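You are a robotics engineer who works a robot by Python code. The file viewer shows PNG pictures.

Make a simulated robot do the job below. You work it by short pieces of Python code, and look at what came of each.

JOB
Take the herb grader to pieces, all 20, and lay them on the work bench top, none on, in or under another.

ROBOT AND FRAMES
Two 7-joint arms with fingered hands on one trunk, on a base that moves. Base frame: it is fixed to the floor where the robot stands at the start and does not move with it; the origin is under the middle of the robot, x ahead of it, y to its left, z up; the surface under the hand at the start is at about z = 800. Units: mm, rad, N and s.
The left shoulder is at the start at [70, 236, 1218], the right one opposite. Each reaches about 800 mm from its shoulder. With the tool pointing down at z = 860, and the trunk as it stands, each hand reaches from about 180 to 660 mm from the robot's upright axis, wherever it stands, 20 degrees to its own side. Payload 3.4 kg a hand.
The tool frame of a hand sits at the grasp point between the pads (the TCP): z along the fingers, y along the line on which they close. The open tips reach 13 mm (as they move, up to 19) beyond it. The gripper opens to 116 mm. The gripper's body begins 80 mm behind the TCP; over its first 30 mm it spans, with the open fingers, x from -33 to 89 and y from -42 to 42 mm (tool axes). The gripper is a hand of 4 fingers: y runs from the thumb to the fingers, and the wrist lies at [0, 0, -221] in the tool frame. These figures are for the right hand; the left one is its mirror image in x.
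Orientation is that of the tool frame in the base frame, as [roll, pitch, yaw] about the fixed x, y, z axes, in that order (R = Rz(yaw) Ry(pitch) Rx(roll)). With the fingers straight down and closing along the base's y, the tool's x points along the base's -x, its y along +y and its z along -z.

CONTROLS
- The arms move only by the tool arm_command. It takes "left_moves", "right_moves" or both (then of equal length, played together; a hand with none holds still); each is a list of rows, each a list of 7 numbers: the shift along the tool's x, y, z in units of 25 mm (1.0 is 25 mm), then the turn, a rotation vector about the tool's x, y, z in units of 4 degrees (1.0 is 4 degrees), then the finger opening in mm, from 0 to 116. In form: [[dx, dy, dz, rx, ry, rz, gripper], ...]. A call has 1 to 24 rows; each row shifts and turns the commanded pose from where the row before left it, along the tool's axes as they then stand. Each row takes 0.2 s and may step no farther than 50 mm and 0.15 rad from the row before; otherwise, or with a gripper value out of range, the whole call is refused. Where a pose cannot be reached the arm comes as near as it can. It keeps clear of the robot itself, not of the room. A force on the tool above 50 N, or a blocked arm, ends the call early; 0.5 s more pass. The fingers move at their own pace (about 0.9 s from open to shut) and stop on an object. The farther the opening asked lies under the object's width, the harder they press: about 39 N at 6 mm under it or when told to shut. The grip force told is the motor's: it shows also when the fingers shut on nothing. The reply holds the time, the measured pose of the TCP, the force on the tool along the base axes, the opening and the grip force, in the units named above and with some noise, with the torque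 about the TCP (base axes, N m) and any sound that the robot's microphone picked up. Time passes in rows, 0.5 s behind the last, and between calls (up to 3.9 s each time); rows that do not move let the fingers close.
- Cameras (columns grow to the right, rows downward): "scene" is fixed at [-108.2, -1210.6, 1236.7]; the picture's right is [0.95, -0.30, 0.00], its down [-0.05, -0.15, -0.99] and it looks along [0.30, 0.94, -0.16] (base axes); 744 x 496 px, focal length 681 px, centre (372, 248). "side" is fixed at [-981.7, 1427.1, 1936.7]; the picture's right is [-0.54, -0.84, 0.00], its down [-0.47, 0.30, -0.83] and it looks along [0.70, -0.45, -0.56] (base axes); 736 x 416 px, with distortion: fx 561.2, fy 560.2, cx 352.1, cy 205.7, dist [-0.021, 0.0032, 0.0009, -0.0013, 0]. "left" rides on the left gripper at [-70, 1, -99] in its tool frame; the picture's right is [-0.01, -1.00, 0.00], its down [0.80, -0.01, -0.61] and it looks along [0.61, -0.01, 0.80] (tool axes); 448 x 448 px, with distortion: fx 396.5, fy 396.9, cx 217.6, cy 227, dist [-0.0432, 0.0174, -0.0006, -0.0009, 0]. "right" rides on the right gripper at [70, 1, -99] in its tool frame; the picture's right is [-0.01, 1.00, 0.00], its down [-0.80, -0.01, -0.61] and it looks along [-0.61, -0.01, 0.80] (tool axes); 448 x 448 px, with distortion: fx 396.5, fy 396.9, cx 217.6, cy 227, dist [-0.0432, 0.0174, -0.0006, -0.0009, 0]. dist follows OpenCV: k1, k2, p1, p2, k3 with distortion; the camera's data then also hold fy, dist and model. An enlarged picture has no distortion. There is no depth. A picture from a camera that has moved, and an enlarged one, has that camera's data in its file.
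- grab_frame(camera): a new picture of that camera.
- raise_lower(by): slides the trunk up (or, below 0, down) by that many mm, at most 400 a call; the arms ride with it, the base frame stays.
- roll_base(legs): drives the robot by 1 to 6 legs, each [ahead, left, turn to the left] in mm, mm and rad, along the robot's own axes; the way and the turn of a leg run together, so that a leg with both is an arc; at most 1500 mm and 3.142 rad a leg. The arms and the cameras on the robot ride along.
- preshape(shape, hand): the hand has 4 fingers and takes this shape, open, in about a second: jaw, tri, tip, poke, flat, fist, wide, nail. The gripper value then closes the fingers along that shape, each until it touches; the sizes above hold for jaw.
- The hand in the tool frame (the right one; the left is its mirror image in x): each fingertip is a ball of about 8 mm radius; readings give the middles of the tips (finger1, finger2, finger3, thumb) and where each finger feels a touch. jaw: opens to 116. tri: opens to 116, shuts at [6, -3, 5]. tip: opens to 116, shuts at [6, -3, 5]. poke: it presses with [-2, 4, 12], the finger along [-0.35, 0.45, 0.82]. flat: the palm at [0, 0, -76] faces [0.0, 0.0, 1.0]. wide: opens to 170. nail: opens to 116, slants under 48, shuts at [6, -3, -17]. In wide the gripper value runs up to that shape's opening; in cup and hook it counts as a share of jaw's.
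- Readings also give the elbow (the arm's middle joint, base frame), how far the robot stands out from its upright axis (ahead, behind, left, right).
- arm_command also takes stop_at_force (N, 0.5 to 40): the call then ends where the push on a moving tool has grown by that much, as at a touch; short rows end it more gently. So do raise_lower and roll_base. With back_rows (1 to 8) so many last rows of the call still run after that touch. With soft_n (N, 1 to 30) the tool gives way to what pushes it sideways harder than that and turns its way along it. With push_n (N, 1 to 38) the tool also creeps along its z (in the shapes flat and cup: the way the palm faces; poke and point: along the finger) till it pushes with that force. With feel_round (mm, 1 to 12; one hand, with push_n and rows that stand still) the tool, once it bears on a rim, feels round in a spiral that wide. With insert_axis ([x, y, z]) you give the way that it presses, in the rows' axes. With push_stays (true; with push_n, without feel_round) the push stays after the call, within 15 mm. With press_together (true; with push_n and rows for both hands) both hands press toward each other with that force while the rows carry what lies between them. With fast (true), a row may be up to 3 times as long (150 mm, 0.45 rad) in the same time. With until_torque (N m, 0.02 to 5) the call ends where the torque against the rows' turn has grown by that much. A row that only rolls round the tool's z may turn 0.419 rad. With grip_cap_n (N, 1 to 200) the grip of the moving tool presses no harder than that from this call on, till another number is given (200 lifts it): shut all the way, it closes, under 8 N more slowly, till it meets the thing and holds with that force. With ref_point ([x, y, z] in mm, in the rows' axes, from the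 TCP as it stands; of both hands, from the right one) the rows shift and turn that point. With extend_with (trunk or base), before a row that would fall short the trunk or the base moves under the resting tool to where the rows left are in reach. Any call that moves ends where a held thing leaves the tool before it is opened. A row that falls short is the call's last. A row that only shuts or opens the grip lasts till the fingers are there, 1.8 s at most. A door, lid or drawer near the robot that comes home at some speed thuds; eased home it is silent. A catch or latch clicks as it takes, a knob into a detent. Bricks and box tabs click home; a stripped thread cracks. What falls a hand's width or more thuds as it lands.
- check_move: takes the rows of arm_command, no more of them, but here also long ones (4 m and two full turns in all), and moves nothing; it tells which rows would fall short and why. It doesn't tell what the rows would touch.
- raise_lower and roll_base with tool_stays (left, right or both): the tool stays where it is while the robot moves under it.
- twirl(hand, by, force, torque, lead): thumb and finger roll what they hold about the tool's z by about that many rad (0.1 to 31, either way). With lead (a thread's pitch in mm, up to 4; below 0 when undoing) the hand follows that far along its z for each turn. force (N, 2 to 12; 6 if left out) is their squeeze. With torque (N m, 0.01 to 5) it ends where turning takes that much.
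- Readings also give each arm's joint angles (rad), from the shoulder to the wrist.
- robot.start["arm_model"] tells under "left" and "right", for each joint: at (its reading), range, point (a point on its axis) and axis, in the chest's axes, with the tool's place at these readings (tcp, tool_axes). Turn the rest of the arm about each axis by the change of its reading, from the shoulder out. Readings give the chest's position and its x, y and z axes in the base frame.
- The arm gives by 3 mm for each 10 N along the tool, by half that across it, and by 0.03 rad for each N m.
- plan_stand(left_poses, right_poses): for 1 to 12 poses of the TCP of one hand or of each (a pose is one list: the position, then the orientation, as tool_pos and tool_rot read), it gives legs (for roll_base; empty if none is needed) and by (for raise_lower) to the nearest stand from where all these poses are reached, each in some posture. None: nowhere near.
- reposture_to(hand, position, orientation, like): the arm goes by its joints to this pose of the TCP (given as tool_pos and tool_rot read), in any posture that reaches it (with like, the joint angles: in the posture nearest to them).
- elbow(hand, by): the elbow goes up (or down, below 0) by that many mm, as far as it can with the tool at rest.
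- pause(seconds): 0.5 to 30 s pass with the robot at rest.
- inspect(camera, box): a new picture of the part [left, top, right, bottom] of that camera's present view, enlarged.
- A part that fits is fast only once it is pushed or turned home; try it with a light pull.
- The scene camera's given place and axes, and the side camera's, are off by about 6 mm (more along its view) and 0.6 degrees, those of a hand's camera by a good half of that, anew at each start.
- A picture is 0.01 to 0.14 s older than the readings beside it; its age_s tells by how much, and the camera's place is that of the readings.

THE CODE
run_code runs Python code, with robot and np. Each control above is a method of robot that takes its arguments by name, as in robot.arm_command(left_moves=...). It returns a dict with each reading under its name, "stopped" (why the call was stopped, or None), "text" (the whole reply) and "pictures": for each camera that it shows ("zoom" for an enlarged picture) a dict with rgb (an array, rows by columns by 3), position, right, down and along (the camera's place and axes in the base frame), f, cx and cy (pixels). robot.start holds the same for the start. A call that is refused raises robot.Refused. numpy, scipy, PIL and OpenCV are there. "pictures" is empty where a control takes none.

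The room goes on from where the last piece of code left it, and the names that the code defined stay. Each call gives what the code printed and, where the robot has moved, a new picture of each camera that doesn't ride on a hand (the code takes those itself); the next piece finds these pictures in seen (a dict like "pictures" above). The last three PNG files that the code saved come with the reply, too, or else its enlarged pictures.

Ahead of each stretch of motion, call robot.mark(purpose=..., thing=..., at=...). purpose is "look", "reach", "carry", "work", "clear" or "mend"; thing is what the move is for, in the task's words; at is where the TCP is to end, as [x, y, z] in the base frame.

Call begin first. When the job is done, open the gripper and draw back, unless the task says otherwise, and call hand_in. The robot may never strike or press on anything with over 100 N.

Request:
begin()

```text
The code runs in /workdir/runs/start0.
clock: 0.0
left_tool_pos: [304.0, 397.0, 1351.4]
left_tool_rot: [3.141, -0.001, -3.137]
left_wrist_force: [-0.2, -0.1, 0.3]
left_moment: [-0.03, 0.0, 0.01]
left_finger_gap: 116.2
left_grip_force: 0.0
left_shape: jaw
left_fingertips: [[-19.5, 65.6, 5.1], [18.8, 66.7, 4.9], [18.9, -66.5, 4.7], [-18.8, -66.4, 5.4]]
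left_joint angles: [0.33, 2.414, 0.209, 1.583, -0.668, 2.019, -1.391]
left_elbow: [30.3, 414.6, 1422.5]
right_tool_pos: [409.7, 51.1, 1322.4]
right_tool_rot: [-3.138, 0.003, -3.141]
right_wrist_force: [-0.2, 0.0, 0.6]
right_moment: [0.0, -0.01, 0.0]
right_finger_gap: 115.8
right_grip_force: 0.0
right_shape: jaw
right_fingertips: [[18.4, 65.5, 5.4], [-19.5, 65.7, 5.5], [-19.3, -65.6, 5.3], [18.7, -66.1, 5.2]]
right_joint angles: [2.3, -0.028, -1.468, 0.97, 2.171, -2.0, -0.394]
right_elbow: [269.1, -202.1, 1400.6]
trunk travel left (down, up): [-725.0, 215.0]
robot x, y, heading: [1.4, 3.9, -0.001]
stands out: [456.0, 263.0, 495.0, 280.0]
chest position: [11.4, 10.7, 1219.4]
chest axes: [[1.0, 0.0, -0.0091], [-0.0001, 1.0, -0.0087], [0.0091, 0.0087, 0.9999]]
at 0 s; pictures: scene, side
```

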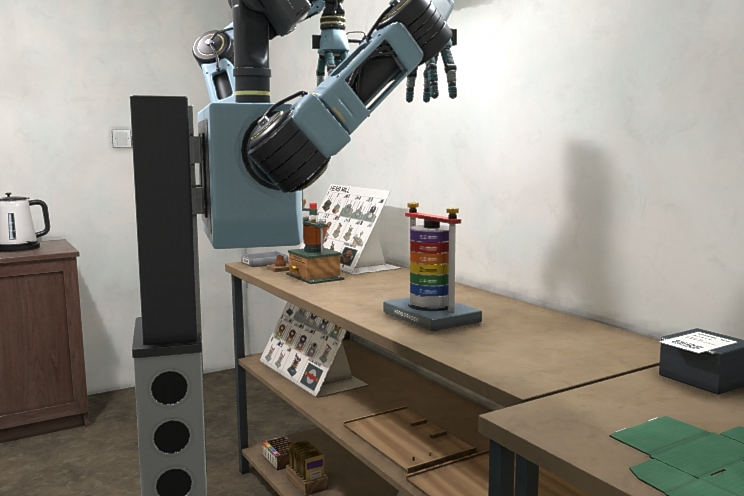

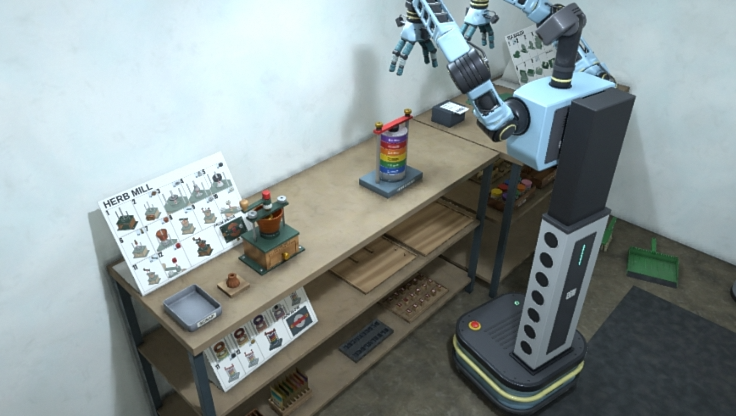

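```python
from PIL import Image
import cv2, json
def save(p,name):
    Image.fromarray(p['rgb']).save(name)
print(robot.start.keys())
r=robot.inspect(camera='scene',box=[370,190,500,340]); z1=r['pictures']['zoom']; save(z1,'a.png'); print({k:v for k,v in z1.items() if k!='rgb'}, z1['rgb'].shape)
r=robot.inspect(camera='scene',box=[250,290,370,410]); save(r['pictures']['zoom'],'b.png')
r=robot.inspect(camera='side',box=[345,100,445,200]); z2=r['pictures']['zoom']; save(z2,'c.png')
print(robot.start['arm_model'])
```

```text
dict_keys(['stopped', 'text', 'clock', 'left_tool_pos', 'left_tool_rot', 'left_wrist_force', 'left_moment', 'left_finger_gap', 'left_grip_force', 'left_shape', 'left_fingertips', 'left_joint angles', 'left_elbow', 'right_tool_pos', 'right_tool_rot', 'right_wrist_force', 'right_moment', 'right_finger_gap', 'right_grip_force', 'right_shape', 'right_fingertips', 'right_joint angles', 'right_elbow', 'trunk travel left (down, up)', 'robot x, y, heading', 'stands out', 'chest position', 'chest axes', 'pictures', 'arm_model'])
{'position': array([ -108.2, -1210.6,  1236.7]), 'right': array([ 0.9532, -0.3025,  0.    ]), 'down': array([-0.0484, -0.1525, -0.9871]), 'along': array([ 0.2986,  0.9409, -0.16  ]), 'f': 2253.1, 'cx': 163.7, 'cy': 191.8, 'age_s': 0.069} (496, 744, 3)
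{'left': {'at': [0.32987, 2.41379, 0.20996, 1.58284, -0.66864, 2.02004, -1.3912], 'range': [[-1.15192, 2.96706], [-0.40143, 2.56563], [-2.56563, 2.56563], [0.03491, 2.51327], [-2.86234, 2.86234], [-2.00713, 2.00713], [-3.00197, 3.00197]], 'point': [[58.9, 158.6, 1.1], [58.9, 225.5, 1.7], [38.5, 279.6, 59.9], [16.1, 401.2, 208.9], [94.7, 403.8, 272.7], [276.1, 369.3, 364.8], [277.0, 370.3, 309.8]], 'axis': [[0.0001, -1.0, -0.0087], [0.9431, -0.0028, 0.3325], [0.2483, -0.6591, -0.7099], [0.4128, 0.735, -0.538], [-0.8792, 0.1674, -0.446], [0.1766, 0.9841, 0.0213], [-0.0168, -0.0186, 0.9997]], 'slides': [False, False, False, False, False, False, False], 'tcp': [279.8, 373.4, 143.4], 'tool_axes': [[-0.9999, -0.0017, -0.0168], [-0.002, 0.9998, 0.0186], [0.0168, 0.0186, -0.9997]]}, 'right': {'at': [2.30087, -0.02793, -1.4673, 0.97093, 2.17102, -1.99945, -0.39532], 'range': [[-1.15192, 2.96706], [-0.40143, 2.56563], [-2.56563, 2.56563], [0.03491, 2.51327], [-2.86234, 2.86234], [-2.00713, 2.00713], [-3.00197, 3.00197]], 'point': [[58.9, -179.7, -1.8], [58.9, -246.6, -2.4], [119.5, -244.8, 52.9], [258.4, -212.1, 183.7], [310.6, -146.8, 240.9], [381.3, 25.1, 330.6], [382.4, 25.9, 275.6]], 'axis': [[0.0001, -1.0, -0.0087], [0.6737, 0.0065, -0.739], [0.7387, 0.0221, 0.6736], [-0.6679, -0.1097, 0.7361], [0.3426, 0.8328, 0.4349], [0.9225, -0.3859, 0.0123], [0.0196, 0.015, -0.9997]], 'slides': [False, False, False, False, False, False, False], 'tcp': [385.6, 28.4, 109.3], 'tool_axes': [[-0.9998, 0.0009, -0.0196], [0.0006, 0.9999, 0.015], [0.0196, 0.015, -0.9997]]}}
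at 0 s; pictures: a.png, b.png, c.png
```

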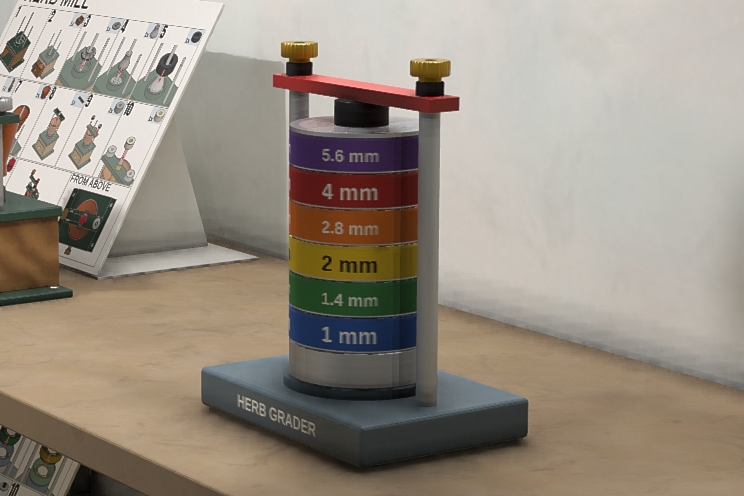

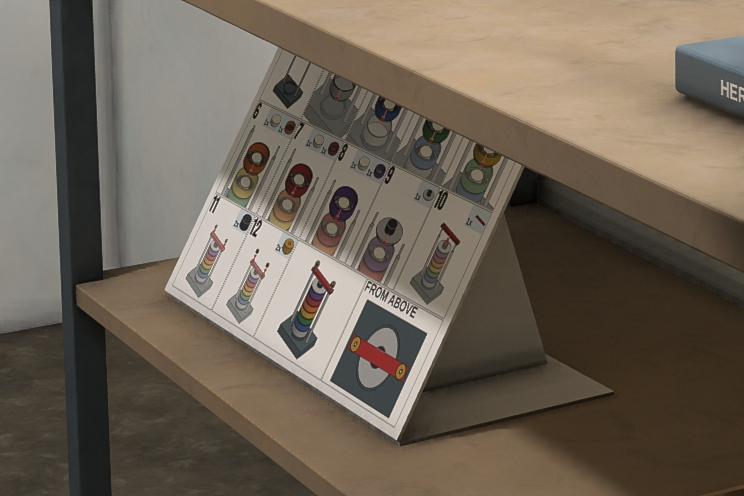

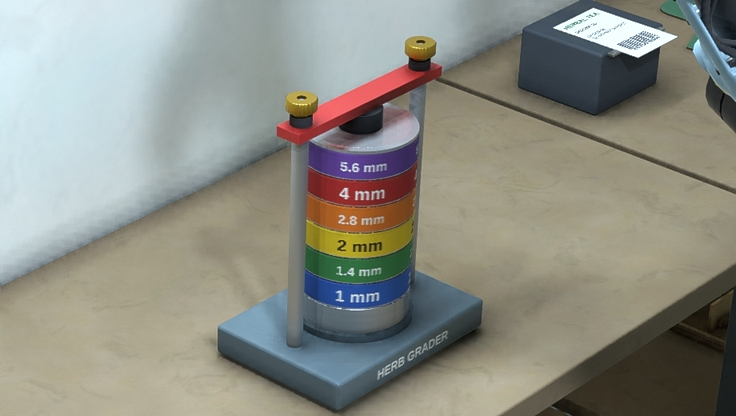

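```python
r=robot.inspect(camera='scene',box=[270,295,340,345]); save(r['pictures']['zoom'],'a.png')
r=robot.inspect(camera='scene',box=[260,325,330,400]); save(r['pictures']['zoom'],'b.png')
r=robot.inspect(camera='side',box=[200,280,325,395]); save(r['pictures']['zoom'],'c.png')
```

```text
at 0 s; pictures: a.png, b.png, c.png
```

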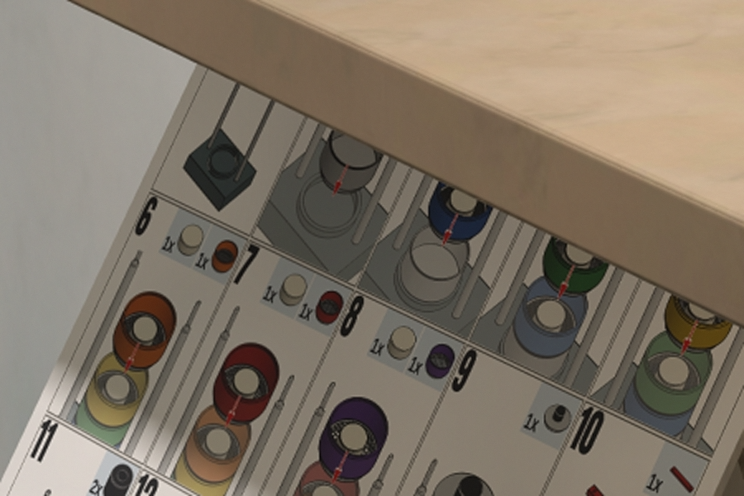

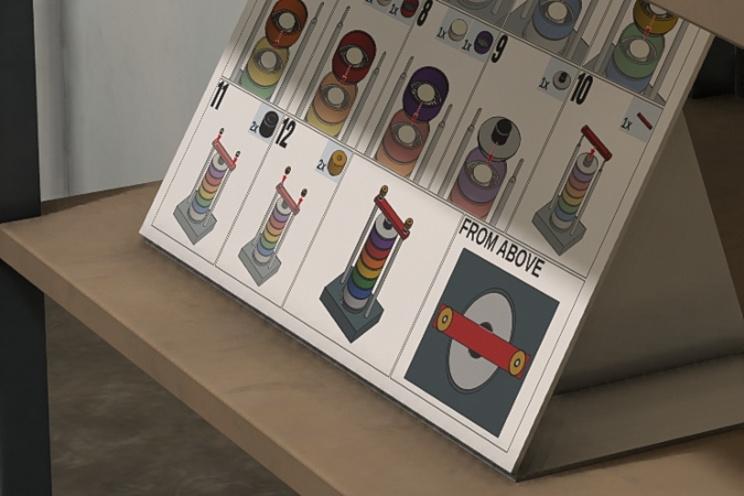

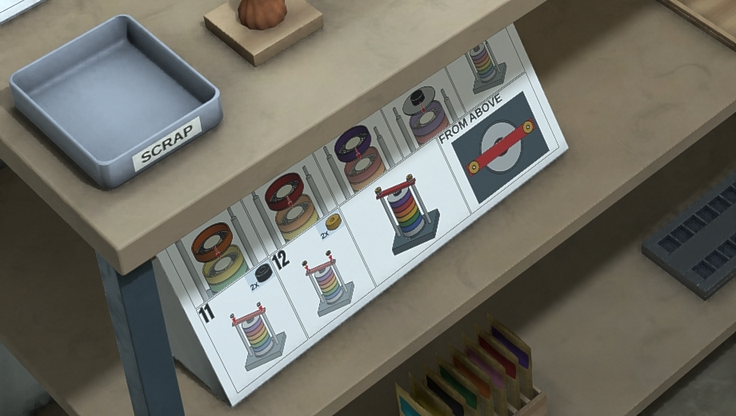

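```python
def ray(p,u,v):
    if p.get('dist') is not None and np.any(p.get('dist')):
        K=np.array([[p['f'],0,p['cx']],[0,p.get('fy',p['f']),p['cy']],[0,0,1.]])
        x,y=cv2.undistortPoints(np.array([[[u,v]]],float),K,np.array(p['dist'],float))[0,0]
    else:
        x=(u-p['cx'])/p['f']; y=(v-p['cy'])/p.get('fy',p['f'])
    d=np.array(p['along'])+x*np.array(p['right'])+y*np.array(p['down'])
    return np.array(p['position'],float), d/np.linalg.norm(d)
def proj(p,X):
    X=np.atleast_2d(np.array(X,float))-p['position']
    c=np.stack([X@p['right'],X@p['down'],X@p['along']],1)
    x=c[:,0]/c[:,2]; y=c[:,1]/c[:,2]
    if p.get('dist') is not None and np.any(p.get('dist')):
        k1,k2,p1,p2,k3=p['dist']; r2=x*x+y*y; s=1+k1*r2+k2*r2*r2+k3*r2**3
        x,y=x*s+2*p1*x*y+p2*(r2+2*x*x), y*s+p1*(r2+2*y*y)+2*p2*x*y
    return np.stack([p['cx']+p['f']*x,p['cy']+p.get('fy',p['f'])*y],1)
def onz(p,u,v,z):
    o,d=ray(p,u,v); return o+d*(z-o[2])/d[2]
def tri(*obs):
    A=np.zeros((3,3));b=np.zeros(3);R=[]
    for p,u,v in obs:
        o,d=ray(p,u,v);M=np.eye(3)-np.outer(d,d);A+=M;b+=M@o;R.append((o,M))
    X=np.linalg.solve(A,b)
    return X.round(1),[round(float(np.linalg.norm(M@(X-o))),1) for o,M in R]
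np.set_printoptions(suppress=True,precision=2,linewidth=160)
print('nutL',tri((z1,299,43),(z2,302,98)))
print('nutR',tri((z1,430,61),(z2,421,43)))
print('base near-left top',tri((z1,201,368),(z2,334,387)))
print('base near-right top',tri((z1,360,429),(z2,482,300)))
print('postR bottom',tri((z1,427,403),(z2,415,282)))
r=robot.inspect(camera='scene',box=[398,195,468,245]); z3=r['pictures']['zoom']; save(z3,'a.png')
r=robot.inspect(camera='side',box=[365,103,425,143]); z4=r['pictures']['zoom']; save(z4,'b.png')
r=robot.inspect(camera='side',box=[230,80,530,300]); z5=r['pictures']['zoom']; save(z5,'c.png')
print({k:v for k,v in robot.start['pictures']['side'].items() if k!='rgb'})
```

```text
nutL (array([ 498.6,  372.5, 1071.2]), [5.2, 5.2])
nutR (array([ 535.7,  216.9, 1071.1]), [5.9, 5.9])
base near-left top (array([423.6, 383.2, 822.6]), [6.3, 6.3])
base near-right top (array([470.3, 178.5, 823.9]), [6.0, 6.0])
postR bottom (array([533.2, 211.1, 826.5]), [9.1, 9.1])
{'position': array([-981.7, 1427.1, 1936.7]), 'right': array([-0.54, -0.84,  0.  ]), 'down': array([-0.47,  0.3 , -0.83]), 'along': array([ 0.7 , -0.45, -0.56]), 'f': 561.2, 'cx': 352.1, 'cy': 205.7, 'fy': 560.2, 'dist': array([-0.02,  0.  ,  0.  , -0.  ,  0.  ]), 'model': 'radial', 'age_s': 0.121}
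at 0 s; pictures: a.png, b.png, c.png
```

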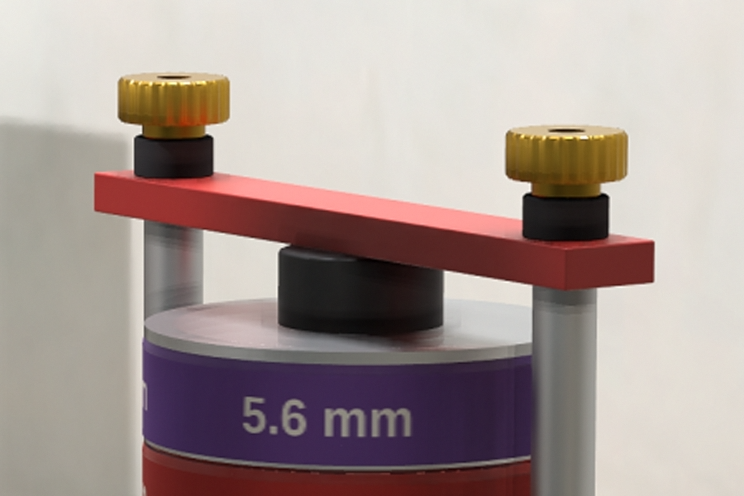

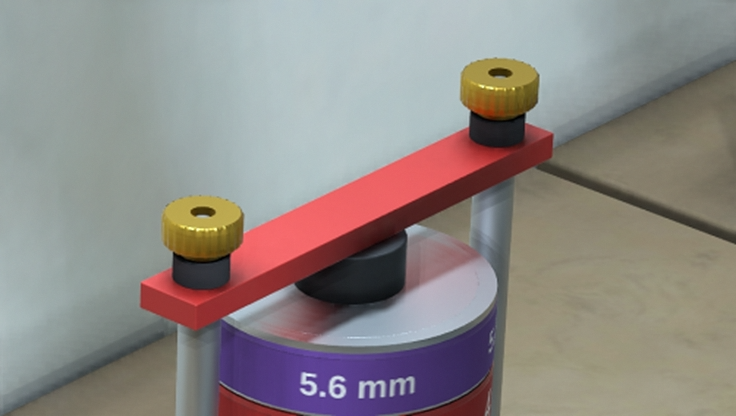

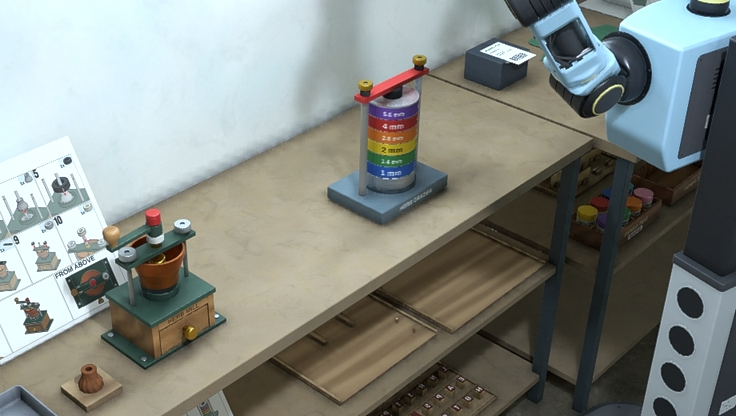

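```python
r=robot.grab_frame(camera='left'); L0=r['pictures']['left']; save(L0,'a.png')
r=robot.grab_frame(camera='right'); R0=r['pictures']['right']; save(R0,'b.png')
print({k:v for k,v in L0.items() if k!='rgb'})
print({k:v for k,v in R0.items() if k!='rgb'})
S0=robot.start['pictures']['scene']; D0=robot.start['pictures']['side']
for n,uv in dict(nearleft=(225,264),nearright=(494,403),farright=(660,340)).items(): print(n,onz(S0,*uv,800))
for n,uv in dict(nearleft=(193,350),nearright=(499,153),farright=(412,120),farleft=(108,265)).items(): print(n,onz(D0,*uv,800))
```

```text
{'position': array([ 376. ,  396.1, 1450.3]), 'right': array([ 0.01, -1.  , -0.  ]), 'down': array([-0.79, -0.01,  0.61]), 'along': array([-0.61, -0.  , -0.79]), 'f': 396.5, 'cx': 217.6, 'cy': 227.0, 'fy': 396.9, 'dist': array([-0.04,  0.02, -0.  , -0.  ,  0.  ]), 'model': 'radial', 'age_s': 0.027}
{'position': array([ 339.8,   52.7, 1419.7]), 'right': array([ 0.01,  1.  , -0.  ]), 'down': array([ 0.79, -0.01,  0.61]), 'along': array([ 0.61, -0.01, -0.79]), 'f': 396.5, 'cx': 217.6, 'cy': 227.0, 'fy': 396.9, 'dist': array([-0.04,  0.02, -0.  , -0.  ,  0.  ]), 'model': 'radial', 'age_s': 0.028}
nearleft [ 110.72 1179.56  800.  ]
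nearright [ 412.22 -242.97  800.  ]
farright [926.61 -30.59 800.  ]
nearleft [  91.99 1238.72  800.  ]
nearright [ 443.69 -215.01  800.  ]
farright [ 897.21 -101.51  800.  ]
farleft [ 570.39 1347.32  800.  ]
at 0 s; pictures: a.png, b.png
```

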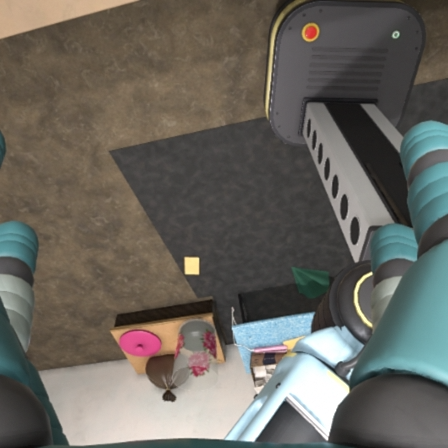

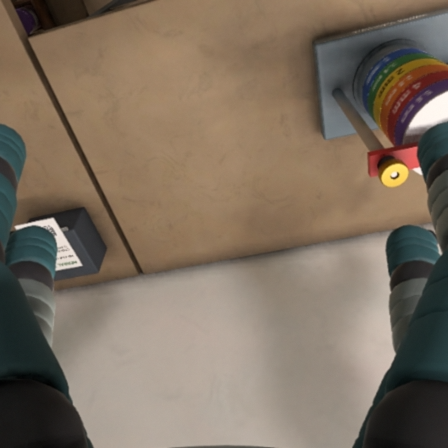

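```python
r=robot.inspect(camera='scene',box=[290,0,480,115]); zh=r['pictures']['zoom']; save(zh,'a.png')
r=robot.inspect(camera='side',box=[380,0,520,85]); zh2=r['pictures']['zoom']; save(zh2,'b.png')
r=robot.inspect(camera='right',box=[298,20,448,200]); zr=r['pictures']['zoom']; save(zr,'c.png')
print({k:v for k,v in zr.items() if k!='rgb'},zr['rgb'].shape)
```

```text
{'position': array([ 339.8,   52.7, 1419.7]), 'right': array([ 0.01,  1.  , -0.  ]), 'down': array([ 0.79, -0.01,  0.61]), 'along': array([ 0.61, -0.01, -0.79]), 'f': 965.5, 'cx': -132.0, 'cy': 513.7, 'age_s': 0.028} (448, 448, 3)
at 0 s; pictures: a.png, b.png, c.png
```

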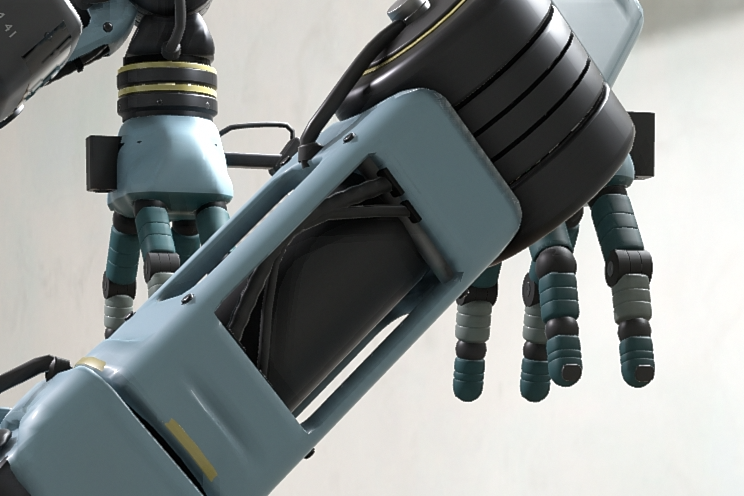

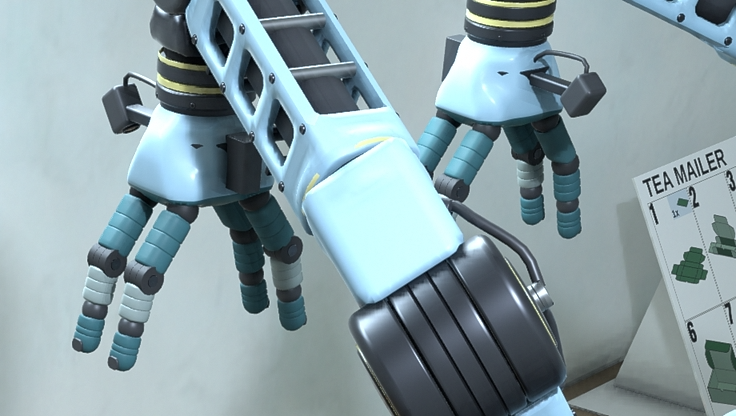

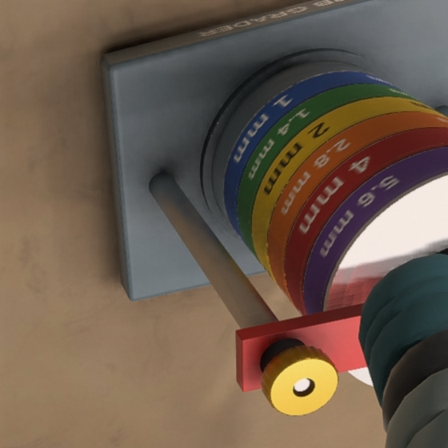

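```python
from scipy.spatial.transform import Rotation as Rot
from scipy.optimize import least_squares
print('nutR',tri((z3,566,129),(z4,500,73),(zr,303,386)))
print('nutR s+r',tri((z3,566,129),(zr,303,386)),'d+r',tri((z4,500,73),(zr,303,386)))
print('nutL',tri((z3,174,77),(z4,203,212)))
print('bar RN',tri((z3,566,251),(z4,553,133),(zr,242,331)))
print('bar RF',tri((z3,654,241),(zr,243,392)))
print('bar LN',tri((z3,95,173),(z4,195,305)))
print('base RN',tri((z1,360,429),(z2,482,300),(zr,107,64)))
print('base RF',tri((z1,528,400),(zr,131,299)))
print('base LN',tri((z1,201,368),(z2,334,387)))
# fingertips of right hand in scene zoom for camera check
st=robot.start
def pose(r,h): return np.array(r[h+'_tool_pos'],float), Rot.from_euler('xyz',r[h+'_tool_rot']).as_matrix()
for h in ('left','right'):
    p,R=pose(st,h); tips=np.array(st[h+'_fingertips'])@R.T+p
    print(h,tips,proj(zh,tips),proj(zh2,tips),sep='\n')
```

```text
nutR (array([ 536.9,  222.4, 1074.2]), [4.7, 8.8, 5.8])
nutR s+r (array([ 541.7,  227.1, 1075.8]), [1.5, 1.5]) d+r (array([ 534.4,  223.6, 1073.2]), [7.0, 7.0])
nutL (array([ 498.9,  372.6, 1071.7]), [5.4, 5.4])
bar RN (array([ 527.5,  203.2, 1048.2]), [5.6, 7.6, 5.0])
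bar RF (array([ 559. ,  214.5, 1050.4]), [1.2, 1.2])
bar LN (array([ 483. ,  386.3, 1046.7]), [5.3, 5.3])
base RN (array([471.5, 182.9, 824.6]), [5.1, 8.1, 4.6])
base RF (array([620.9, 222.3, 826.2]), [2.4, 2.4])
base LN (array([423.6, 383.2, 822.6]), [6.3, 6.3])
left
[[ 323.19  462.69 1346.32]
 [ 284.89  463.62 1346.56]
 [ 285.4   330.42 1346.68]
 [ 323.1   330.69 1345.94]]
[[170.79 362.89]
 [111.23 361.39]
 [164.48 346.86]
 [226.91 349.56]]
[[ 76.17 327.19]
 [111.73 345.85]
 [281.96 304.71]
 [243.99 288.71]]
right
[[ 391.28  116.57 1316.71]
 [ 429.18  116.79 1316.72]
 [ 429.05  -14.51 1317.39]
 [ 391.05  -15.03 1317.38]]
[[464.87 382.52]
 [532.57 383.78]
 [636.12 367.31]
 [562.78 365.73]]
[[420.49 245.33]
 [384.26 230.57]
 [521.62 198.48]
 [559.04 212.33]]
at 0 s; pictures: none, as the robot has not moved
```

```python
CAMS=['scene','side','left','right']
corr={c:np.zeros(6) for c in CAMS}
def cor(p,c,x=None):
    x=corr[c] if x is None else x
    M=np.stack([p['right'],p['down'],p['along']],1)
    U,_,Vt=np.linalg.svd(M); M=U@Vt
    M2=M@Rot.from_rotvec(x[3:]).as_matrix()
    q=dict(p); q['position']=p['position']+M@x[:3]; q['right'],q['down'],q['along']=M2.T
    return q
OBS=[] # (cam,pic,name or known xyz,u,v,sigma px)
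def ob(c,p,n,u,v,s=1.5): OBS.append((c,{k:w for k,w in p.items() if k!='rgb'},n,u,v,s))
pL,RL=pose(st,'left');pR,RR=pose(st,'right')
nomR=np.array([[19,66,5],[-19,66,5],[-19,-66,5],[19,-66,5.]]); nomL=nomR*[-1,1,1]
tL=nomL@RL.T+pL; tR=nomR@RR.T+pR
for X,uv in zip(tR,[(466,388),(535,388),(638,371),(566,370)]): ob('scene',zh,X,*uv,2.5)
for X,uv in zip(tL,[(85,340),(122,358),(293,317),(256,301)]): ob('side',zh2,X,*uv,2.5)
for X,uv in zip(tR[2:],[(532,213),(569,227)]): ob('side',zh2,X,*uv,2.5)
for n,l in dict(nutR=[('scene',z3,566,129),('side',z4,500,73),('right',zr,303,386)],
  nutL=[('scene',z3,174,77),('side',z4,203,212)],
  barRN=[('scene',z3,566,251),('side',z4,553,133),('right',zr,242,331)],
  barRF=[('scene',z3,654,241),('right',zr,243,392)],
  barLN=[('scene',z3,95,173),('side',z4,195,305)],
  baseRN=[('scene',z1,360,429),('side',z2,482,300),('right',zr,107,64)],
  baseRF=[('scene',z1,528,400),('right',zr,131,299)],
  baseLN=[('scene',z1,201,368),('side',z2,334,387)]).items():
    for c,p,u,v in l: ob(c,p,n,u,v,3 if c!='right' else 1.5)
PT={}
def BA(verbose=True):
    names=sorted({o[2] for o in OBS if isinstance(o[2],str)})
    for n in names:
        if n not in PT: PT[n]=tri(*[(o[1],o[3],o[4]) for o in OBS if isinstance(o[2],str) and o[2]==n])[0]
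    sig={'scene':[4,4,8,.007,.007,.007],'side':[4,4,8,.007,.007,.007],'left':[2,2,3,.004,.004,.004],'right':[2,2,3,.004,.004,.004]}
    S=np.concatenate([sig[c] for c in CAMS])
    def res(x):
        cs={c:(x[:24]*S)[6*i:6*i+6] for i,c in enumerate(CAMS)}
        P=dict(zip(names,x[24:].reshape(-1,3)))
        out=[x[:24]]
        for c,p,n,u,v,s in OBS:
            X=P[n] if isinstance(n,str) else n
            out.append((proj(cor(p,c,cs[c]),X)[0]-[u,v])/s)
        return np.concatenate(out)
    x0=np.concatenate([np.concatenate([corr[c] for c in CAMS])/S]+[PT[n] for n in names])
    so=least_squares(res,x0)
    cov=np.linalg.inv(so.jac.T@so.jac); sd=np.sqrt(np.diag(cov))
    for i,c in enumerate(CAMS): corr[c]=(so.x[:24]*S)[6*i:6*i+6]
    for i,n in enumerate(names):
        PT[n]=so.x[24+3*i:27+3*i]
        if verbose: print(n,PT[n],sd[24+3*i:27+3*i])
    if verbose:
        for c in CAMS: print(c,corr[c][:3],np.degrees(corr[c][3:]))
        print('rms',np.sqrt(np.mean(so.fun[24:]**2)),'max',np.abs(so.fun[24:]).max())
    return so
BA()
d=PT['nutL']-PT['nutR']; print(np.linalg.norm(d),np.degrees(np.arctan2(-d[0],d[1])))
r=robot.inspect(camera='scene',box=[440,300,720,470]); zb=r['pictures']['zoom']; save(zb,'a.png')
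r=robot.inspect(camera='side',box=[395,95,525,175]); zb2=r['pictures']['zoom']; save(zb2,'b.png')
```

```text
barLN [ 484.4   392.93 1052.82] [1.62 1.84 1.47]
barRF [ 556.36  211.74 1053.16] [1.54 1.76 1.4 ]
barRN [ 529.24  204.96 1052.27] [1.42 1.53 1.28]
baseLN [424.96 388.63 828.63] [2.97 3.5  2.77]
baseRF [618.16 220.17 828.86] [2.48 2.43 3.15]
baseRN [473.87 184.12 829.36] [2.06 2.08 2.57]
nutL [ 500.47  379.37 1077.88] [1.55 1.77 1.4 ]
nutR [ 538.99  224.16 1078.34] [1.39 1.53 1.24]
scene [ 0.46 -0.91 -3.23] [ 0.05 -0.14  0.17]
side [-0.7   1.19  1.97] [ 0.31 -0.17 -0.07]
left [0. 0. 0.] [0. 0. 0.]
right [-0.81  0.54  1.31] [-0.01 -0.08 -0.02]
rms 0.48940202480459444 max 1.6919956993202352
159.92624446551523 13.937212615399897
at 0 s; pictures: a.png, b.png
```

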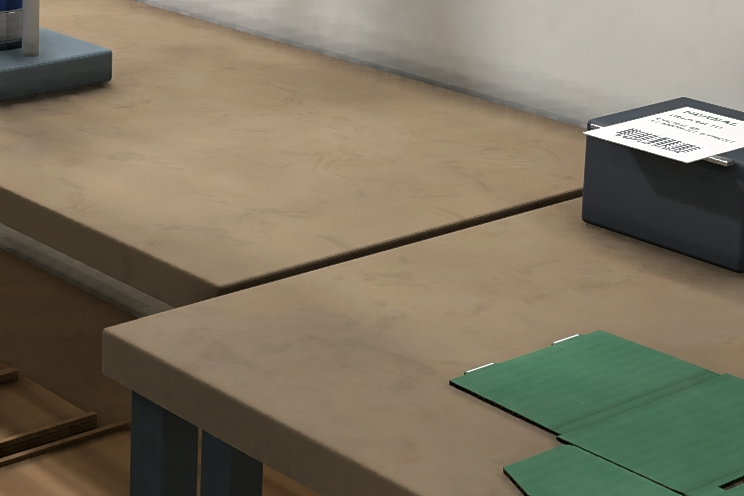

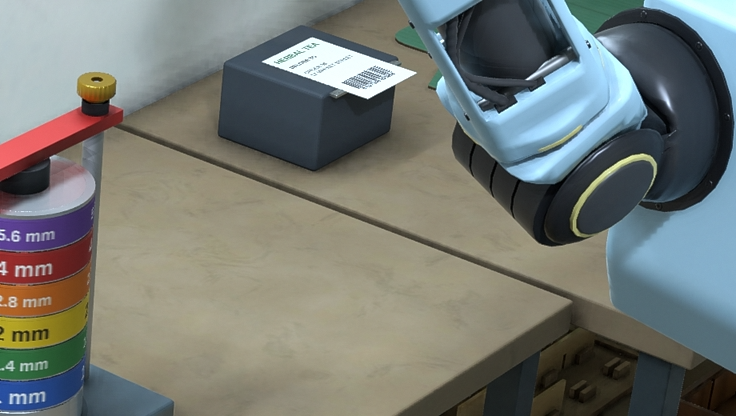

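```python
ob('scene',zb,'bNR',219,288,3);ob('side',zb2,'bNR',573,300,3)
ob('scene',z1,'baseRNb',360,466,3);ob('side',z2,'baseRNb',481,327,3)
ob('scene',z1,'baseLNb',202,402,3);ob('side',z2,'baseLNb',335,414,3)
BA()
A=np.radians(13.9); eu=np.array([np.cos(A),np.sin(A),0]); ev=np.array([-np.sin(A),np.cos(A),0])
def B(u,v,z): return eu*u+ev*v+np.array([0,0,z])
def UV(X): X=np.array(X); return np.array([X@eu,X@ev,X[2]])
for n in PT: print(n,UV(PT[n]))
D=cor(D0,'side');Sx=cor(S0,'scene')
for n,uv in dict(nearleft=(193,350),farright=(412,120),farleft=(108,265)).items(): print(n,UV(onz(D,*uv,800)))
for n,uv in dict(millNR=(228,320),millNL=(146,367),millFL=(101,338),edge1=(250,362),edge2=(450,236),back=(300,140)).items(): print(n,UV(onz(cor(z5,'side'),*uv,800)))
for n,uv in dict(gap1=(30,36),gap2=(142,273),edge=(150,0),back=(380,232)).items(): print(n,UV(onz(cor(R0,'right'),*uv,800)))
print('card',UV(onz(Sx,401,267,800)),UV(onz(Sx,353,274,800)))
C=(PT['nutL']+PT['nutR'])/2; print(C,UV(C))
# levels on the stack, at the point nearest to the scene camera
Z=cor(z1,'scene'); dd=Z['position']-C; dd[2]=0; dd/=np.linalg.norm(dd)
def zat(p,X,v):
    f=lambda z: proj(p,[X[0],X[1],z[0]])[0,1]-v
    return least_squares(f,[900.]).x[0]
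print([round(zat(Z,C+dd*52,v),1) for v in (133,137,172,208,244,280,316,352,389,399)])
Z3=cor(z3,'scene')
print('nutR levels',[round(zat(Z3,PT['nutR']+dd*r_,v),1) for r_,v in ((13,137),(13,182),(8,197),(9,240))])
print('lid',[round(zat(Z3,C+dd*r_,v),1) for r_,v in ((18,256),(18,334),(52,352),(52,363),(52,470))])
dep=(C-Z3['position'])@Z3['along']; print(proj(Z3,[C[0],C[1],1020]),'knob d',(443-278)*dep/Z3['f'],'lid r',(360.5-144)*dep/Z3['f'])
dep=(PT['nutR']-Z3['position'])@Z3['along']; print('nut d',(628-505)*dep/Z3['f'],'spacer',(610-523)*dep/Z3['f'],'post',(598-533)*dep/Z3['f'],'hole',38*dep/Z3['f'])
```

```text
bNR [ 469.26 -233.57  796.28] [2.72 3.42 2.64]
barLN [ 484.57  393.04 1052.74] [1.59 1.84 1.47]
barRF [ 556.52  211.79 1053.19] [1.52 1.76 1.39]
barRN [ 529.41  205.02 1052.26] [1.4  1.53 1.28]
baseLN [425.35 388.83 828.44] [2.91 3.49 2.76]
baseLNb [425.04 387.42 801.07] [2.98 3.54 2.84]
baseRF [618.41 220.23 828.86] [2.46 2.42 3.13]
baseRN [474.14 184.21 829.22] [2.02 2.08 2.57]
baseRNb [472.75 184.27 802.03] [2.81 3.51 2.65]
nutL [ 500.61  379.47 1077.82] [1.52 1.77 1.39]
nutR [ 539.14  224.21 1078.34] [1.37 1.53 1.24]
scene [ 1.01 -1.36 -3.21] [ 0.03 -0.16  0.13]
side [-0.92  1.03  1.73] [ 0.31 -0.18 -0.02]
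left [ 0.  0. -0.] [-0. -0. -0.]
right [-0.78  0.58  1.38] [-0.03 -0.08 -0.02]
rms 0.4649579849084734 max 1.6855596619546607
barLN [ 564.8   265.13 1052.74]
barRF [ 591.1    71.89 1053.19]
barRN [ 563.16   71.84 1052.26]
baseLN [506.3  275.26 828.44]
baseRF [653.21  65.22 828.86]
baseRN [504.51  64.92 829.22]
nutL [ 577.11  248.1  1077.82]
nutR [ 577.22   88.13 1078.34]
bNR [ 399.41 -339.46  796.28]
baseLNb [505.67 273.97 801.07]
baseRNb [503.17  65.31 802.03]
nearleft [ 398.65 1178.19  800.  ]
farright [ 872.98 -332.06  800.  ]
farleft [ 894.22 1169.09  800.  ]
millNR [501.66 683.   800.  ]
millNL [506.64 859.74 800.  ]
millFL [621.06 865.3  800.  ]
edge1 [392.54 733.34 800.  ]
edge2 [385.05 207.09 800.  ]
back [869.8  129.36 800.  ]
gap1 [ 397.55 -329.29  800.  ]
gap2 [ 885.5 -343.   800. ]
edge [ 398.9  -144.05  800.  ]
back [897.29 159.17 800.  ]
card [886.37 762.44 800.  ] [685.82 744.24 800.  ]
[ 519.88  301.84 1078.08] [ 577.17  168.12 1078.08]
[np.float64(1024.7), np.float64(1021.8), np.float64(996.7), np.float64(970.8), np.float64(944.7), np.float64(918.5), np.float64(892.2), np.float64(865.7), np.float64(838.3), np.float64(830.9)]
nutR levels [np.float64(1077.9), np.float64(1067.5), np.float64(1063.5), np.float64(1053.5)]
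lid [np.float64(1042.8), np.float64(1023.8), np.float64(1024.0), np.float64(1021.4), np.float64(995.8)]
[[359.75 339.88]] knob d 40.00523029802666 lid r 52.49171126983498
nut d 28.594720015569063 spacer 20.22553366954885 post 15.111030902536495 hole 8.834141143021336
at 0 s; pictures: none, as the robot has not moved
```

```python
def draw(p,c,curves,name,scale=1,col=(255,0,255)):
    im=cv2.resize(p['rgb'],None,fx=scale,fy=scale,interpolation=cv2.INTER_CUBIC).copy()
    q=cor(p,c)
    for cu in curves:
        pts=(proj(q,cu)+0.5)*scale-0.5
        if len(pts)==1: cv2.drawMarker(im,tuple(int(round(a)) for a in pts[0]),col,cv2.MARKER_CROSS,9,1)
        else: cv2.polylines(im,[np.round(pts*16).astype(np.int32)],False,col,1,cv2.LINE_AA,4)
    Image.fromarray(im).save(name)
def circ(X,r,n=48): 
    t=np.linspace(0,2*np.pi,n+1); return np.array(X)+np.stack([r*np.cos(t),r*np.sin(t),0*t],1)
sq=lambda a,z:np.array([[a,a,z],[a,-a,z],[-a,-a,z],[-a,a,z],[a,a,z]])
cur=[sq(263,150)]
for uv in [(625,-15),(625,-138),(625,-261),(470,-15),(620,360),(620,560),(470,360),(470,560)]: cur.append(circ(B(*uv,800),52.5))
for uv in [(525,-115),(525,-190),(525,-265),(620,460),(545,460),(470,460)]: cur.append(circ(B(*uv,800),20))
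for uv in [(450,75),(450,135),(450,200),(450,260)]: cur.append(circ(B(*uv,800),14))
cur.append(np.array([B(450,-306,800),B(450,-114,800)]))
draw(D0,'side',cur,'a.png',2)
print(UV(onz(cor(zb,'scene'),103,328,800)))
AM=st['arm_model']
def fk(h,q,upto=False):
    m=AM[h]; R=np.eye(3); t=np.zeros(3); pts=[]; axs=[]
    for i in range(7):
        a=np.array(m['axis'][i]);a=a/np.linalg.norm(a); c=np.array(m['point'][i])
        pts.append(R@c+t); axs.append(R@a)
        Ri=Rot.from_rotvec(a*(q[i]-m['at'][i])).as_matrix()
        t=R@(c-Ri@c)+t; R=R@Ri
    return R@np.array(m['tcp'])+t, R@np.array(m['tool_axes']).T, np.array(pts), np.array(axs)
for h in ('left','right'):
    p,R,pts,_=fk(h,st[h+'_joint angles']); Mc=np.array(st['chest axes']).T
    print(Mc@p+st['chest position'],st[h+'_tool_pos'],Mc@pts[3]+st['chest position'],st[h+'_elbow'])
```

```text
[ 286.81 -357.62  800.  ]
[ 292.62  385.33 1356.84] [304.0, 397.0, 1351.4] [  29.33  413.69 1424.66] [30.3, 414.6, 1422.5]
[ 398.31   39.82 1324.63] [409.7, 51.1, 1322.4] [ 271.66 -199.78 1402.38] [269.1, -202.1, 1400.6]
at 0 s; pictures: a.png
```

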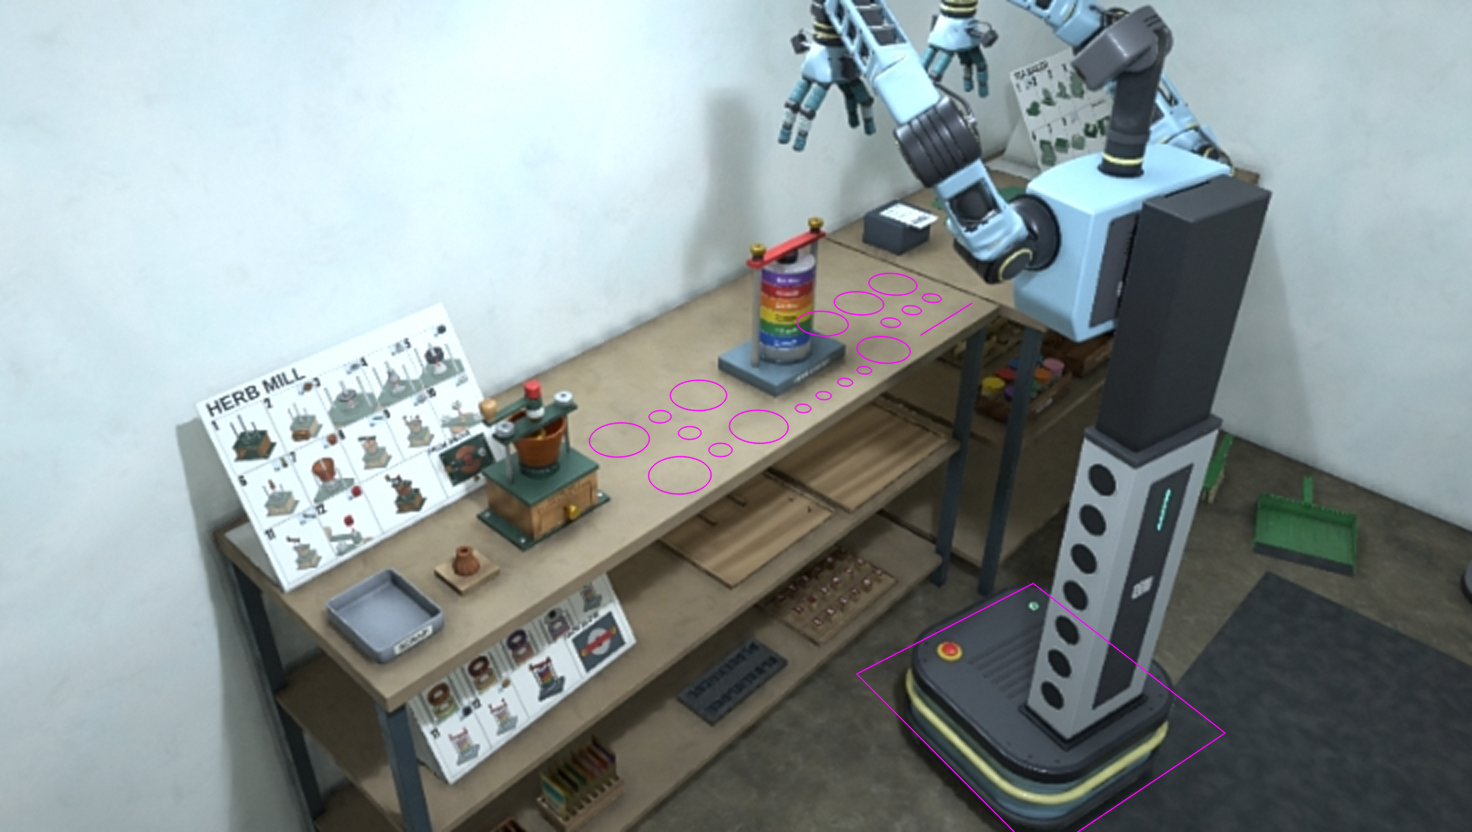

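```python
LAST=st
def show(r,hs=('left','right')):
    global LAST
    LAST=r
    print('t',r['clock'],'stopped:',r['stopped'])
    for h in hs:
        p,R=pose(r,h)
        print(' ',h,'uvz',UV(p),'yaw',round(np.degrees(np.arctan2(R[1,0],R[0,0])-A),1),'tilt',np.degrees(R[:2,2]).round(1),'F',r[h+'_wrist_force'],'gap',r[h+'_finger_gap'],'grip',r[h+'_grip_force'],'q',r[h+'_joint angles'],'elb',UV(r[h+'_elbow']).round())
robot.mark(purpose='reach',thing='herb grader',at=[435,330,1322])
r=robot.roll_base(legs=[[65,174,0.2436]])
show(r); print(r['text'])
```

```text
t 2.4 stopped: None
  left uvz [ 387.14  561.13 1351.4 ] yaw -179.5 tilt [-0.1  0.1] F [-0.7, 0.3, 0.5] gap 116.2 grip 0.0 q [0.297, 2.402, 0.202, 1.557, -0.689, 2.012, -1.417] elb [ 121.  581. 1421.]
  right uvz [ 493.78  215.7  1319.6 ] yaw -179.8 tilt [0.2 0.1] F [0.2, -0.9, 0.4] gap 115.8 grip 0.0 q [2.292, -0.087, -1.482, 0.876, 2.154, -2.011, -0.438] elb [ 355.  -16. 1399.]
clock: 2.4
left_tool_pos: [241.0, 637.7, 1351.4]
left_tool_rot: [3.139, -0.001, -2.891]
left_wrist_force: [-0.7, 0.3, 0.5]
left_moment: [-0.04, -0.02, -0.01]
left_finger_gap: 116.2
left_grip_force: 0.0
left_shape: jaw
left_fingertips: [[-19.5, 65.6, 5.1], [18.8, 66.7, 4.9], [18.9, -66.5, 4.7], [-18.8, -66.4, 5.4]]
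left_joint angles: [0.297, 2.402, 0.202, 1.557, -0.689, 2.012, -1.417]
left_elbow: [-22.3, 593.5, 1421.3]
right_tool_pos: [427.5, 328.0, 1319.6]
right_tool_rot: [3.141, 0.003, -2.896]
right_wrist_force: [0.2, -0.9, 0.4]
right_moment: [0.01, 0.0, 0.02]
right_finger_gap: 115.8
right_grip_force: 0.0
right_shape: jaw
right_fingertips: [[18.4, 65.5, 5.4], [-19.5, 65.7, 5.5], [-19.3, -65.6, 5.3], [18.7, -66.1, 5.2]]
right_joint angles: [2.292, -0.087, -1.482, 0.876, 2.154, -2.011, -0.438]
right_elbow: [348.8, 70.1, 1398.7]
trunk travel left (down, up): [-725.0, 215.0]
robot x, y, heading: [40.6, 180.5, 0.251]
stands out: [456.0, 263.0, 486.0, 292.0]
chest position: [45.8, 181.3, 1217.8]
chest axes: [[0.9695, 0.2449, -0.0018], [-0.245, 0.9695, -0.0005], [0.0016, 0.0009, 1.0]]
at 2 s; pictures: scene, side
```

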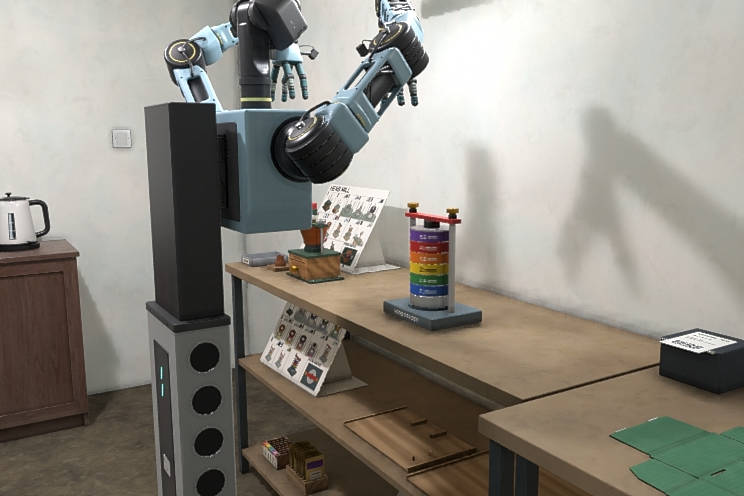

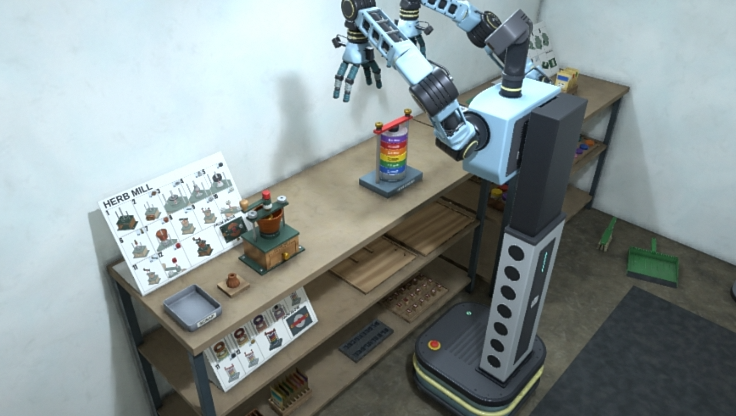

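```python
r1=r
R1=robot.grab_frame(camera='right')['pictures']['right']; save(R1,'a.png')
print(proj(cor(R1,'right'),[PT['nutL'],PT['nutR'],PT['baseLN'],PT['baseRN']]))
def Rz(yaw):  # tool down, tool x at this angle (deg) from bench u
    a=np.radians(yaw)+A; x=np.array([np.cos(a),np.sin(a),0]); z=np.array([0,0,-1.]); return np.stack([x,np.cross(z,x),z],1)
def rows_from(p,R,seq):
    out=[]
    for P,Q,g in seq:
        out.append([*(R.T@(P-p)/25),*(Rot.from_matrix(R.T@Q).as_rotvec()/np.radians(4)),float(g)]); p,R=P,Q
    return [[float(a) for a in o] for o in out]
p,R=pose(LAST,'right')
seq=[(B(577,88,1140),Rz(-90),50),(B(577,88,1078),Rz(-90),50),(B(577,88,1140),Rz(-90),50),(B(450,30,1050),Rz(-90),50),(B(450,75,810),Rz(-90),50),(B(450,30,1100),Rz(-130),50),(B(577,168,1100),Rz(-130),50),(B(577,168,850),Rz(-130),50),(B(577,168,1100),Rz(-130),50),(B(625,-261,815),Rz(-130),50)]
print(robot.check_move(right_moves=rows_from(p,R,seq))['text'])
p,R=pose(LAST,'left')
seq=[(B(577,248,1140),Rz(-90),50),(B(577,248,1078),Rz(-90),50),(B(577,248,1140),Rz(-90),50),(B(450,300,1050),Rz(-90),50),(B(450,260,810),Rz(-90),50),(B(450,300,1100),Rz(-50),50),(B(577,168,1100),Rz(-50),50),(B(577,168,850),Rz(-50),50),(B(577,168,1100),Rz(-50),50),(B(620,560,815),Rz(-50),50)]
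print(robot.check_move(left_moves=rows_from(p,R,seq))['text'])
```

```text
[[254.32 131.75]
 [ 80.88 133.47]
 [263.31   2.99]
 [104.18   3.07]]
every row is in reach
right fingertips at the last pose, as now bent (base frame): [[601.0, -91.0, 811.0], [618.0, -57.0, 811.0], [736.0, -115.0, 811.0], [720.0, -149.0, 811.0]]
left hand would fall short: row 1, 2, 3, 4, 5, 6, 7, 8, 9, 10 (row 1: the arm would meet the other arm; short by 84.0 mm and 0.314 rad; another posture of the arm reaches the last pose; with extend_with the robot looks for a place from which the rows are in reach)
left fingertips at the last pose, as now bent (base frame): [[411.0, 649.0, 809.0], [442.0, 627.0, 809.0], [520.0, 733.0, 809.0], [489.0, 756.0, 809.0]]
at 2 s; pictures: scene, side, a.png
```

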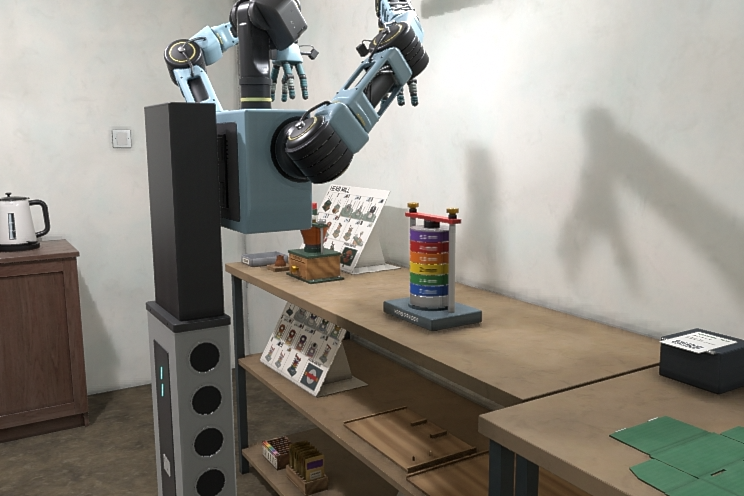

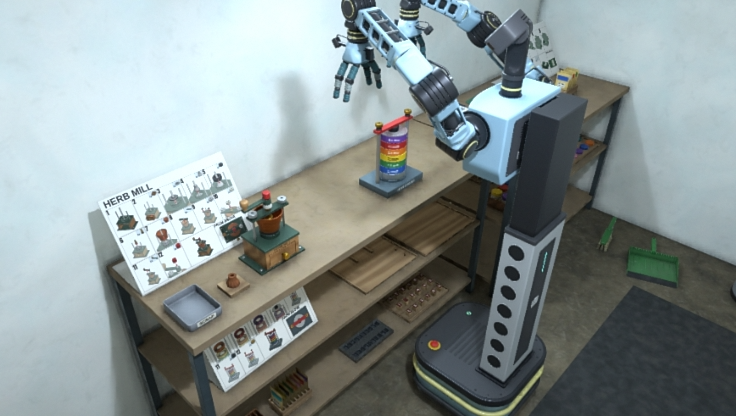

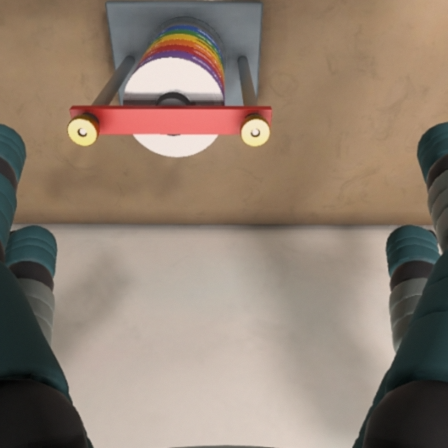

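```python
zr1=robot.inspect(camera='right',box=[55,0,285,230])['pictures']['zoom']
draw(zr1,'right',[circ(PT['nutL'],14),circ(PT['nutR'],14),[PT['nutL']],[PT['nutR']],[PT['baseLN']],[PT['baseRN']],[PT['barRN']],[PT['barLN']],[PT['barRF']],circ(B(577,168,1024.5),52.5)],'a.png',2)
robot.mark(purpose='reach',thing='right nut',at=list(PT['nutR']))
r=robot.preshape(shape='tip',hand='right'); show(r,['right']); print(r['right_fingertips'])
```

```text
t 3.3 stopped: None
  right uvz [ 493.14  218.53 1319.2 ] yaw -179.7 tilt [ 0.2 -0. ] F [-1.4, -0.3, -0.6] gap 115.8 grip 0.0 q [2.292, -0.089, -1.482, 0.874, 2.152, -2.011, -0.438] elb [ 354.  -17. 1399.]
[[18.4, 65.5, 5.4], [-19.5, 65.7, 5.5], [-19.3, -65.6, 5.3], [18.7, -66.1, 5.2]]
at 3 s; pictures: scene, side, a.png
```

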